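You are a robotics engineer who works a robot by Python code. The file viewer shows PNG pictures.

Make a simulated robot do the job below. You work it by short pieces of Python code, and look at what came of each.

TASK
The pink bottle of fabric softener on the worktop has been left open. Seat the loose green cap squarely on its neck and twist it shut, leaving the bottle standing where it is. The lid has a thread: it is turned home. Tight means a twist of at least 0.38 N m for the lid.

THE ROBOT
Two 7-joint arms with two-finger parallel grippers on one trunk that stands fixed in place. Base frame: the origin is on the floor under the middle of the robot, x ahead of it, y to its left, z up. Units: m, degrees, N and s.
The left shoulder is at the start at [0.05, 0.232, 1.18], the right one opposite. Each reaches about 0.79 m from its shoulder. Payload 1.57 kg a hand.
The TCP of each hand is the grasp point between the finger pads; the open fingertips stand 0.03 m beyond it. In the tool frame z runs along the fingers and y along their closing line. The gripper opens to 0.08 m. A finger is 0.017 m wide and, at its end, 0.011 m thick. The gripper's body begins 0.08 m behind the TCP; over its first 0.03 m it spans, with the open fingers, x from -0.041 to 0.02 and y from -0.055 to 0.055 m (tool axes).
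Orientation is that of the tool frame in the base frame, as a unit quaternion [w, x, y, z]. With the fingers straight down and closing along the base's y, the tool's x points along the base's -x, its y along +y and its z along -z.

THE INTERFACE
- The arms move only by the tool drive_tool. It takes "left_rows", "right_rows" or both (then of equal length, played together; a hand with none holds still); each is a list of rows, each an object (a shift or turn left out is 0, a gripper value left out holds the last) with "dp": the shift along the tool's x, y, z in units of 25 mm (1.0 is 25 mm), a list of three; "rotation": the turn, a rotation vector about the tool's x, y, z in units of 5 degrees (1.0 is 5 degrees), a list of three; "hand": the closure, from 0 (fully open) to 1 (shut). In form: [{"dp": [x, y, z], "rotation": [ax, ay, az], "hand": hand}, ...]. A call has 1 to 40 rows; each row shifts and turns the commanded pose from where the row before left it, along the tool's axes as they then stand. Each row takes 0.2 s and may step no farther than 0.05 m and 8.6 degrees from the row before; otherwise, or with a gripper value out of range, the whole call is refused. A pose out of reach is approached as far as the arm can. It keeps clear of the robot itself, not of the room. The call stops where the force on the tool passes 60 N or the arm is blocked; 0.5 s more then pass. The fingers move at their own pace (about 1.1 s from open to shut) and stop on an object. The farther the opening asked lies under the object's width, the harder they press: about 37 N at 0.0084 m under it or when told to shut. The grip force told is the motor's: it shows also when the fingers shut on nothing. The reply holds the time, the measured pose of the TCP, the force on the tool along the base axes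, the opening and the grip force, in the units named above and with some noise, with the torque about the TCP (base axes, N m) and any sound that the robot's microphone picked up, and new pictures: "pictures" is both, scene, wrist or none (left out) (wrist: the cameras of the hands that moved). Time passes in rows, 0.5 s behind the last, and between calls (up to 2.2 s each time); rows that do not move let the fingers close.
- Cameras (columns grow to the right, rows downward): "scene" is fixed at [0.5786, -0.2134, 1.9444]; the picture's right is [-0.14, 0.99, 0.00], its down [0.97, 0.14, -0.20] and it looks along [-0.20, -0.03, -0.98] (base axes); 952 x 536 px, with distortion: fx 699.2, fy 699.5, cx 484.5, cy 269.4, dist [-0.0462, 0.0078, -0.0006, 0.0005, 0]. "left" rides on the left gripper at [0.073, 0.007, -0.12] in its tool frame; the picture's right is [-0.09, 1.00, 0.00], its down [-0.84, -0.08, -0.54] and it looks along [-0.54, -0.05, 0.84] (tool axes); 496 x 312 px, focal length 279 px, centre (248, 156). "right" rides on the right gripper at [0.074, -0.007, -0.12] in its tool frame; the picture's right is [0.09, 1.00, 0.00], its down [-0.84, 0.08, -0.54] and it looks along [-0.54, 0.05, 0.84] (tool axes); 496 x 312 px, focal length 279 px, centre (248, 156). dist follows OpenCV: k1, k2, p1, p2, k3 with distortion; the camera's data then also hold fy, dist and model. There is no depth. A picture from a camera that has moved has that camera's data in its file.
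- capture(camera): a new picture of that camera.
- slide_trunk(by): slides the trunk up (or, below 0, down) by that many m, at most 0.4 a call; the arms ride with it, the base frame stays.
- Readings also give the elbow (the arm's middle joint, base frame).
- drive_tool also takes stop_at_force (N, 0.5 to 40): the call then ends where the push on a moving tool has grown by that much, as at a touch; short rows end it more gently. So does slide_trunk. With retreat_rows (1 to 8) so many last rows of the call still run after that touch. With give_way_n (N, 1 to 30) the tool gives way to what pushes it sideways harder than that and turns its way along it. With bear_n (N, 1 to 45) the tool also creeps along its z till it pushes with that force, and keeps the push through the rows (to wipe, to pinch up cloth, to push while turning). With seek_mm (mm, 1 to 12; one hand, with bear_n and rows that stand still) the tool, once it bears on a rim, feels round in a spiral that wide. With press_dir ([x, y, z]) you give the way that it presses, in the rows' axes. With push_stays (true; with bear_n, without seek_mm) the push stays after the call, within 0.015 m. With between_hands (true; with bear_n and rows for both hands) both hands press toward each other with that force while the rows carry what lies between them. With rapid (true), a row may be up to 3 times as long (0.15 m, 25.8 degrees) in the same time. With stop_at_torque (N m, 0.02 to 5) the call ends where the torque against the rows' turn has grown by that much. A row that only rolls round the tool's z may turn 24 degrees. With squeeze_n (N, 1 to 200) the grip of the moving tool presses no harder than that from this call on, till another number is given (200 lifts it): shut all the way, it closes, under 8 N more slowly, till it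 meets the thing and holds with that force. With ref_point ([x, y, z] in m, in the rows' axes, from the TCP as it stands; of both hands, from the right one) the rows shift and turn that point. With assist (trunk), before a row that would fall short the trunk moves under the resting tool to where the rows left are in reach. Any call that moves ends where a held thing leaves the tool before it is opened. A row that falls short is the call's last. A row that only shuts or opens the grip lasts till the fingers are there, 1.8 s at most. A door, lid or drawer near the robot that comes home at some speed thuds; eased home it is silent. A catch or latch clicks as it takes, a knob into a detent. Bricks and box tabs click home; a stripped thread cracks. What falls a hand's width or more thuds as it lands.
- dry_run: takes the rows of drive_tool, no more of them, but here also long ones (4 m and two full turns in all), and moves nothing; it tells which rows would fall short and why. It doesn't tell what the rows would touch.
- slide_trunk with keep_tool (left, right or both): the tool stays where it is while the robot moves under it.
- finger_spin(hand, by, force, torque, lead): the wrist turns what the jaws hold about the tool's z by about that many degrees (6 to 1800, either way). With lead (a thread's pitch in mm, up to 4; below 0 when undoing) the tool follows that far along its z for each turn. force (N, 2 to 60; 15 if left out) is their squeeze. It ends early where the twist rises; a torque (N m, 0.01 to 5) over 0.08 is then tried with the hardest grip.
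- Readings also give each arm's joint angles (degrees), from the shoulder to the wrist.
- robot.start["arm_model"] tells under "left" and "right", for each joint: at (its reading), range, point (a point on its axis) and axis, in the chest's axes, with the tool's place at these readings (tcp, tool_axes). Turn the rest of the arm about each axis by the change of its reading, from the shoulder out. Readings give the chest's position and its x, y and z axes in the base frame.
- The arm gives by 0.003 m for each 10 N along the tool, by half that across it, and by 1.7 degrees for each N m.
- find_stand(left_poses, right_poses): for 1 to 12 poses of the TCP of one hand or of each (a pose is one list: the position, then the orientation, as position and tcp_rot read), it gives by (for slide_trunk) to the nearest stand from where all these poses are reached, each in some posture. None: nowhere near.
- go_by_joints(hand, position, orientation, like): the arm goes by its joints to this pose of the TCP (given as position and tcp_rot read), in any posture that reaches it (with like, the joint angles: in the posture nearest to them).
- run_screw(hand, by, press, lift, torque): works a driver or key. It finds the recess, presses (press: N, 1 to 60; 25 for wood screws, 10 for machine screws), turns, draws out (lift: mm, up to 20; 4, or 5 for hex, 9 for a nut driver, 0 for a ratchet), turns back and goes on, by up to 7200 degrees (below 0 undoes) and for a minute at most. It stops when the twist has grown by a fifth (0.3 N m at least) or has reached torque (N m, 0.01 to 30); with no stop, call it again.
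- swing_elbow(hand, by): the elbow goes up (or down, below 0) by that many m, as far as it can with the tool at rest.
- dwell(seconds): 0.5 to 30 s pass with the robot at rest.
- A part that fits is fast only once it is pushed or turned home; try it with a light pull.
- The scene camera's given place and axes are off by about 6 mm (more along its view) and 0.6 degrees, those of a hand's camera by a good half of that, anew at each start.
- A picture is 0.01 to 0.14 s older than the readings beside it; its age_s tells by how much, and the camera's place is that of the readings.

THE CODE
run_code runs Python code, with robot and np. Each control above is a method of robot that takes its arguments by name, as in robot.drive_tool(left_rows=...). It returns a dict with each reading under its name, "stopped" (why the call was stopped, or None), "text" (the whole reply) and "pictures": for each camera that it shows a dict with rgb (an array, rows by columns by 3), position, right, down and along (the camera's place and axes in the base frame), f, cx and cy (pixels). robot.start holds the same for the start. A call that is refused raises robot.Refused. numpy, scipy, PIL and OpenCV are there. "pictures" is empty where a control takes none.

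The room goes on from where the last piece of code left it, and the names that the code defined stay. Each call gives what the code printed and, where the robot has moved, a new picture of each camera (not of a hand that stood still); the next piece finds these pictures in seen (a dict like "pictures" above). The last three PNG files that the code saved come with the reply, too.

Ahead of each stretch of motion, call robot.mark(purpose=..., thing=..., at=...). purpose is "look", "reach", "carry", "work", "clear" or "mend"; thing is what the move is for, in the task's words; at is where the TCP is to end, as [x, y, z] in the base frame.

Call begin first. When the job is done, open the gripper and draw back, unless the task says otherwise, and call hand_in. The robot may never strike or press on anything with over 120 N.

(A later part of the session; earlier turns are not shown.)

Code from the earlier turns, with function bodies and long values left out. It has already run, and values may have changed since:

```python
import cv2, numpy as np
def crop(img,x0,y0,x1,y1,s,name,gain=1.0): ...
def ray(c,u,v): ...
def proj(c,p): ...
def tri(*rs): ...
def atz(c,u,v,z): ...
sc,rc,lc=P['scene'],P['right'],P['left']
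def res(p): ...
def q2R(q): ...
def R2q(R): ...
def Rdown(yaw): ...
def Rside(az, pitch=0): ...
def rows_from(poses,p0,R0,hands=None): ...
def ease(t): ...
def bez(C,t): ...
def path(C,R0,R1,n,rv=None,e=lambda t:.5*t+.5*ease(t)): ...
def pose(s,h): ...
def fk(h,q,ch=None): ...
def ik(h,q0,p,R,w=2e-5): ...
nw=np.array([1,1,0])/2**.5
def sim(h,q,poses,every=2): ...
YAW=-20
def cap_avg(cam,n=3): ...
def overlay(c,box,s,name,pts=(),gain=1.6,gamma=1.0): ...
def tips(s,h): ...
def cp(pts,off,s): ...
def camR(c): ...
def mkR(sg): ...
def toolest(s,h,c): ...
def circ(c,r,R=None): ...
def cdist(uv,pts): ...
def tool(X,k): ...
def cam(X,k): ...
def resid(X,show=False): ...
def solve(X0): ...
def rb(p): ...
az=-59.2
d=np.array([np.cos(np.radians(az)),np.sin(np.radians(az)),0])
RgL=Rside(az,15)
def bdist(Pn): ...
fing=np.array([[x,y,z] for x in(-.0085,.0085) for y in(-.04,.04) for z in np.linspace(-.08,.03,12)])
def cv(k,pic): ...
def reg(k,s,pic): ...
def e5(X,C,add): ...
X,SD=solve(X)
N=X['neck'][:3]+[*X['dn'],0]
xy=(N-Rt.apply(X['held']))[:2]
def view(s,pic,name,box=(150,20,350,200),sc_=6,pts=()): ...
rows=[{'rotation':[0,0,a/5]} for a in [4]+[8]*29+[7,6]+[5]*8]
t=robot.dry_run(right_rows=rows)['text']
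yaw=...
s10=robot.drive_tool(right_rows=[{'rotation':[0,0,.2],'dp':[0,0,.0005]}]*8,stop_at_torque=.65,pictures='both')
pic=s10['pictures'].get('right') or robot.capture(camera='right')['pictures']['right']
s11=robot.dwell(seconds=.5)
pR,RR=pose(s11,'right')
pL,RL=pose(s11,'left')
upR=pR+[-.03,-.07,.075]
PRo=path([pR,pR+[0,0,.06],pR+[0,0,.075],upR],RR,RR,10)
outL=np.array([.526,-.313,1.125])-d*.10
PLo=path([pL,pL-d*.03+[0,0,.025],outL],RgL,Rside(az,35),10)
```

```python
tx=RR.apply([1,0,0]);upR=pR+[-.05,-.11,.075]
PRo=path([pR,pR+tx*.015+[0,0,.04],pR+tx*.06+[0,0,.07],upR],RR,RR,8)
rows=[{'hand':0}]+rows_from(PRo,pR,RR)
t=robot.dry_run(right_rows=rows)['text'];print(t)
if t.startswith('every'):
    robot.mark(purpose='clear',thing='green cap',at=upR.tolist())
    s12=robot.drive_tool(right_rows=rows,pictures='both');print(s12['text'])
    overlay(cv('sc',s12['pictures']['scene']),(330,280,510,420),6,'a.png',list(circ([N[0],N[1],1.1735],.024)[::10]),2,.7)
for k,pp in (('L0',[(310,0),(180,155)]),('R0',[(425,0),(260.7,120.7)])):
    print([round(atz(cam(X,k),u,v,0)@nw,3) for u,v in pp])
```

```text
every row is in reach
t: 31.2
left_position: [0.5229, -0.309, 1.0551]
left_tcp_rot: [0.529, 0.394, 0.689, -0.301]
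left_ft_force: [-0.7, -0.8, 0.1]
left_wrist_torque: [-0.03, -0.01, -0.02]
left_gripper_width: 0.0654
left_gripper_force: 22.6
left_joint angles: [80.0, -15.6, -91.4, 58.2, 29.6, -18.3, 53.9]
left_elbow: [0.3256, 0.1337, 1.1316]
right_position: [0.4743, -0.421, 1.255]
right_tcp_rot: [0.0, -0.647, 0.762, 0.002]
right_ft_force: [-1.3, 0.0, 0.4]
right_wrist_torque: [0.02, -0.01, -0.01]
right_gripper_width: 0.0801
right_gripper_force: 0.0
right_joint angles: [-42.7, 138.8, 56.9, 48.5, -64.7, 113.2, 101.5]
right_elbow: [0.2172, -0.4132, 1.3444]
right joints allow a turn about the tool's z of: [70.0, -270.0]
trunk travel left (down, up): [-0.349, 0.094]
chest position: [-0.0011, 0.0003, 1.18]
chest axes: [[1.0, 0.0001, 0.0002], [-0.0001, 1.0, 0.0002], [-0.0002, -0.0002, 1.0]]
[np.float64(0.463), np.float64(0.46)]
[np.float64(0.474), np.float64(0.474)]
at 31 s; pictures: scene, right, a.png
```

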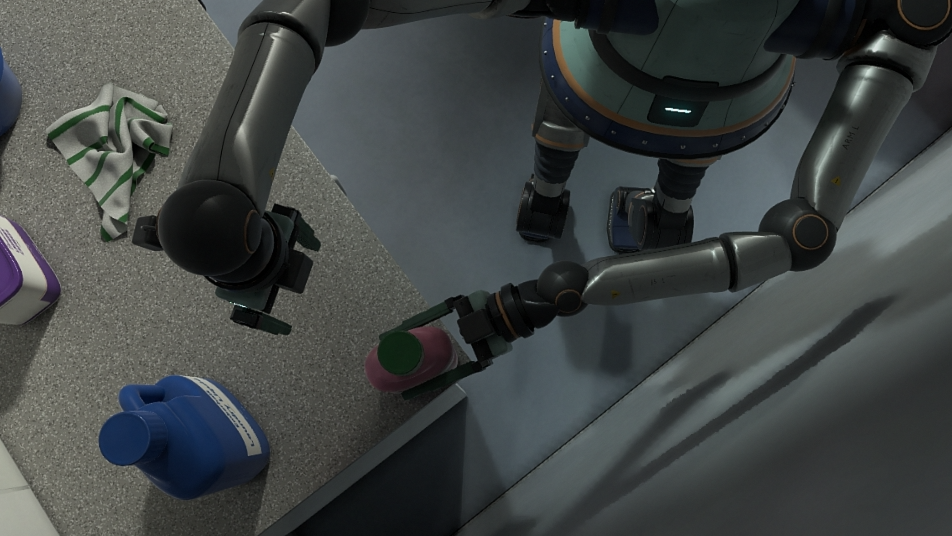

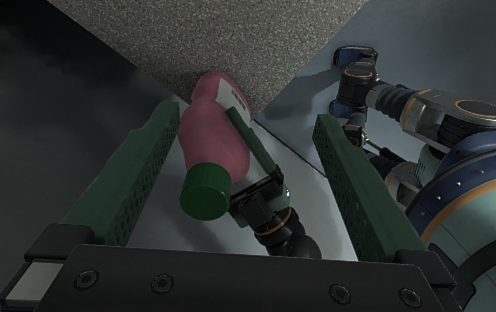

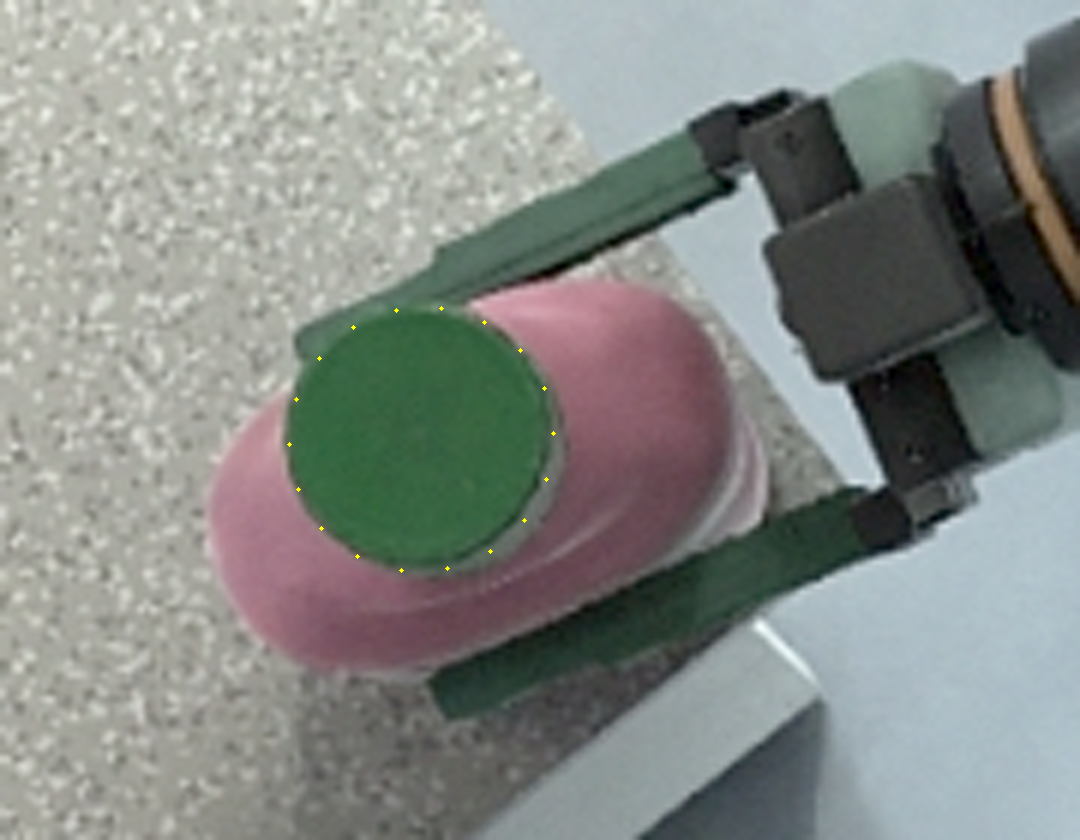

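```python
pL,RL=pose(s12,'left')
outL=np.array([.526,-.313,1.145])-d*.115
PLo=path([pL,pL-d*.035+[0,0,.03],outL],RgL,Rside(az,42),10)
sim('left',s12['left_joint angles'],PLo,5)
rows=[{'hand':0}]+rows_from(PLo,pL,RgL)
t=robot.dry_run(left_rows=rows)['text'];print(t)
if t.startswith('every'):
    robot.mark(purpose='clear',thing='pink bottle of fabric softener',at=outL.tolist())
    s13=robot.drive_tool(left_rows=rows,pictures='both');print(s13['text'])
    f=s13['pictures']
    crop(np.hstack([sc['rgb'][300:410,345:485],f['scene']['rgb'][300:410,345:485]]),0,0,280,110,5,'a.png',1.8)
    crop(f['left']['rgb'],130,30,370,240,4,'b.png',1.6)
```

```text
4 [ 0.5   -0.27   1.093] [ 97. -10. -96.  71.  62. -31.  43.] err 0.0 elbow [0.335 0.165 1.211] wall 0.353 worst 0.355
9 [ 0.467 -0.214  1.145] [107.  -3. -89.  79.  84. -50.  31.] err 0.0 elbow [0.331 0.199 1.264] wall 0.374 worst 0.378
every row is in reach
t: 34.1
left_position: [0.4681, -0.2148, 1.1435]
left_tcp_rot: [0.352, 0.454, 0.793, -0.203]
left_ft_force: [-0.5, -0.4, 0.3]
left_wrist_torque: [-0.01, 0.02, -0.01]
left_gripper_width: 0.0797
left_gripper_force: 0.0
left_joint angles: [109.4, -2.6, -92.7, 78.9, 87.7, -46.6, 30.4]
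left_elbow: [0.3272, 0.1983, 1.2727]
right_position: [0.4747, -0.4205, 1.2547]
right_tcp_rot: [0.0, -0.647, 0.762, 0.002]
right_ft_force: [-0.7, 0.3, 0.1]
right_wrist_torque: [-0.03, -0.04, -0.02]
right_gripper_width: 0.0801
right_gripper_force: 0.0
right_joint angles: [-42.7, 139.0, 56.9, 48.2, -64.7, 113.4, 101.4]
right_elbow: [0.2176, -0.4128, 1.3439]
left joints allow a turn about the tool's z of: [200.0, -140.0]
trunk travel left (down, up): [-0.349, 0.094]
chest position: [0.0006, -0.0005, 1.1785]
chest axes: [[1.0, 0.0, -0.0001], [0.0, 1.0, 0.0], [0.0001, 0.0, 1.0]]
at 34 s; pictures: scene, left, a.png, b.png
```

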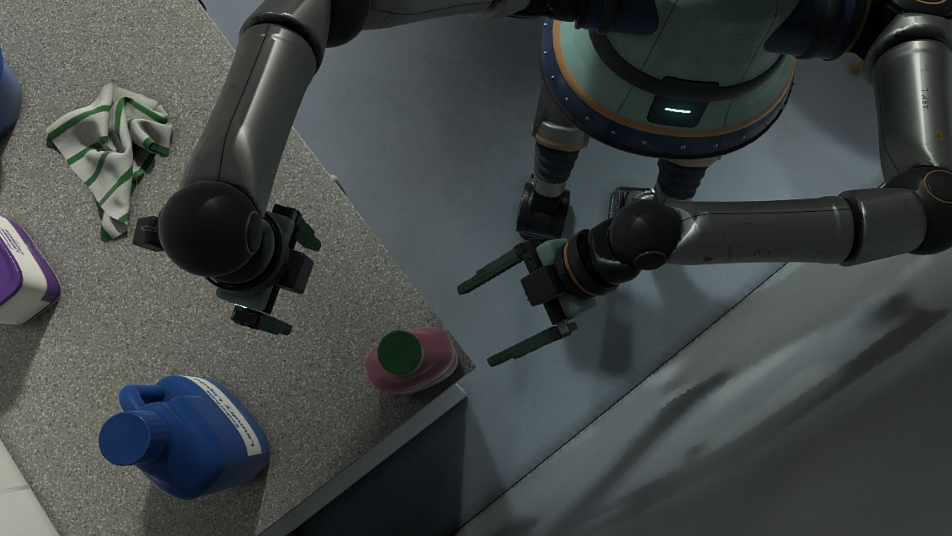

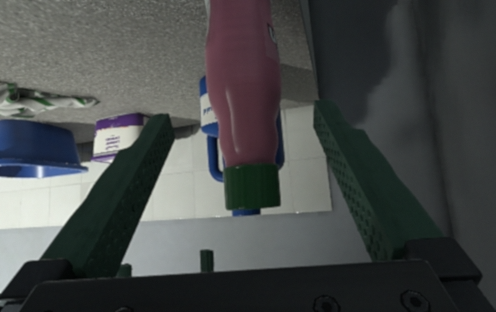

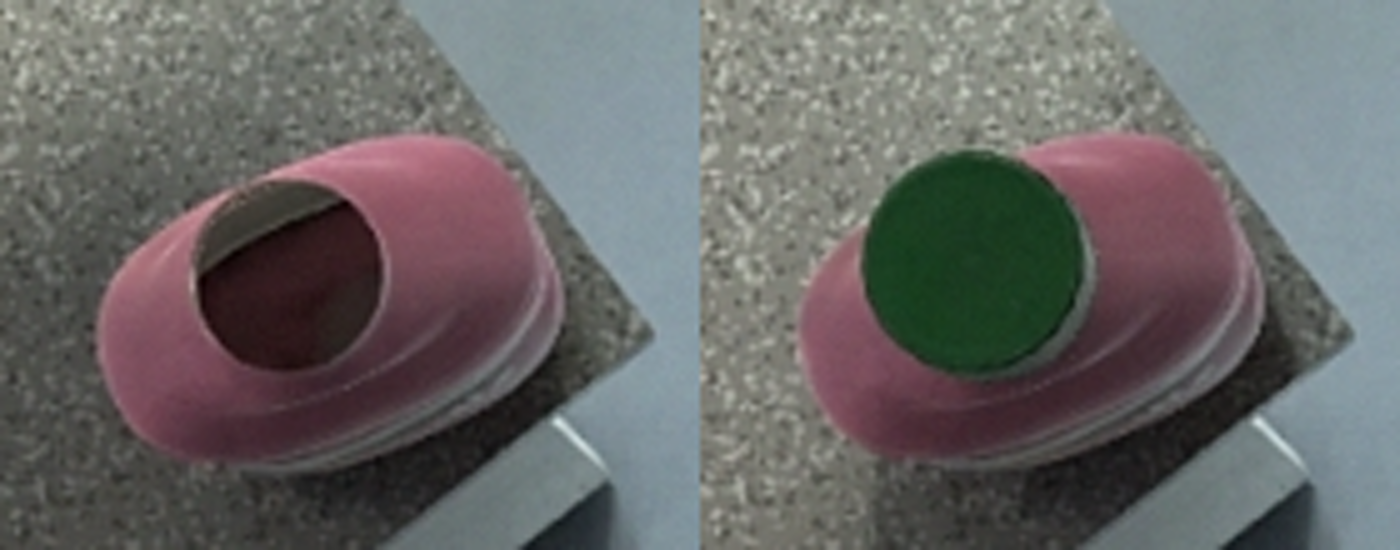

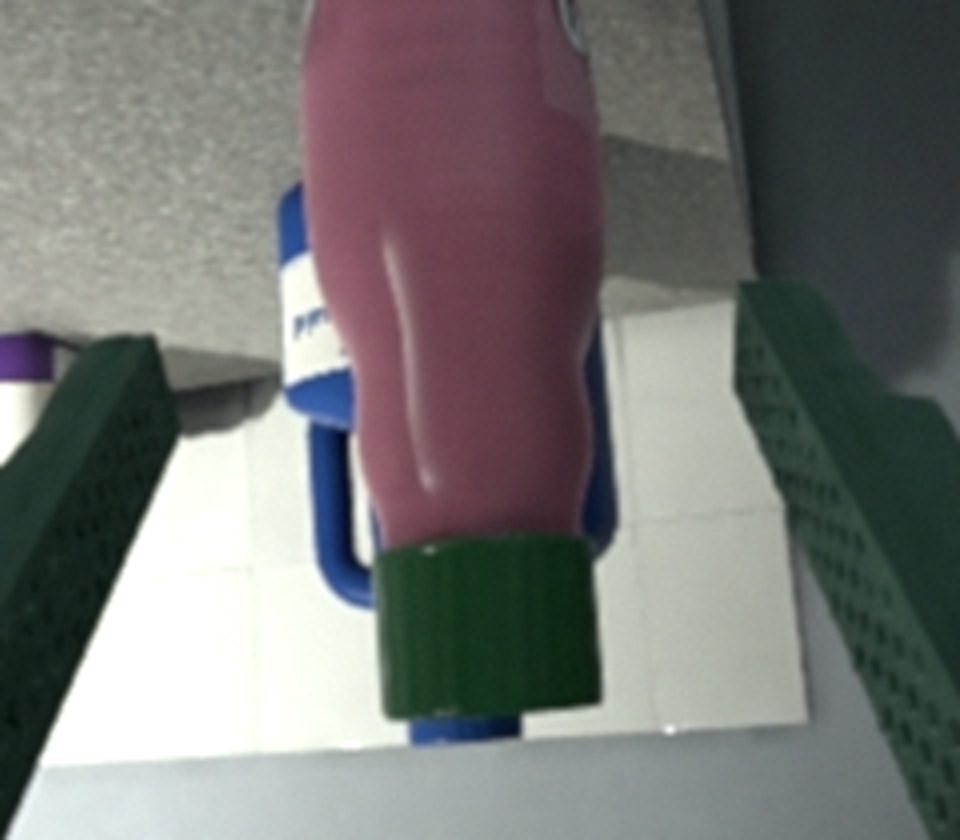

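Request:
hand_in()

```text
Handed in.
```

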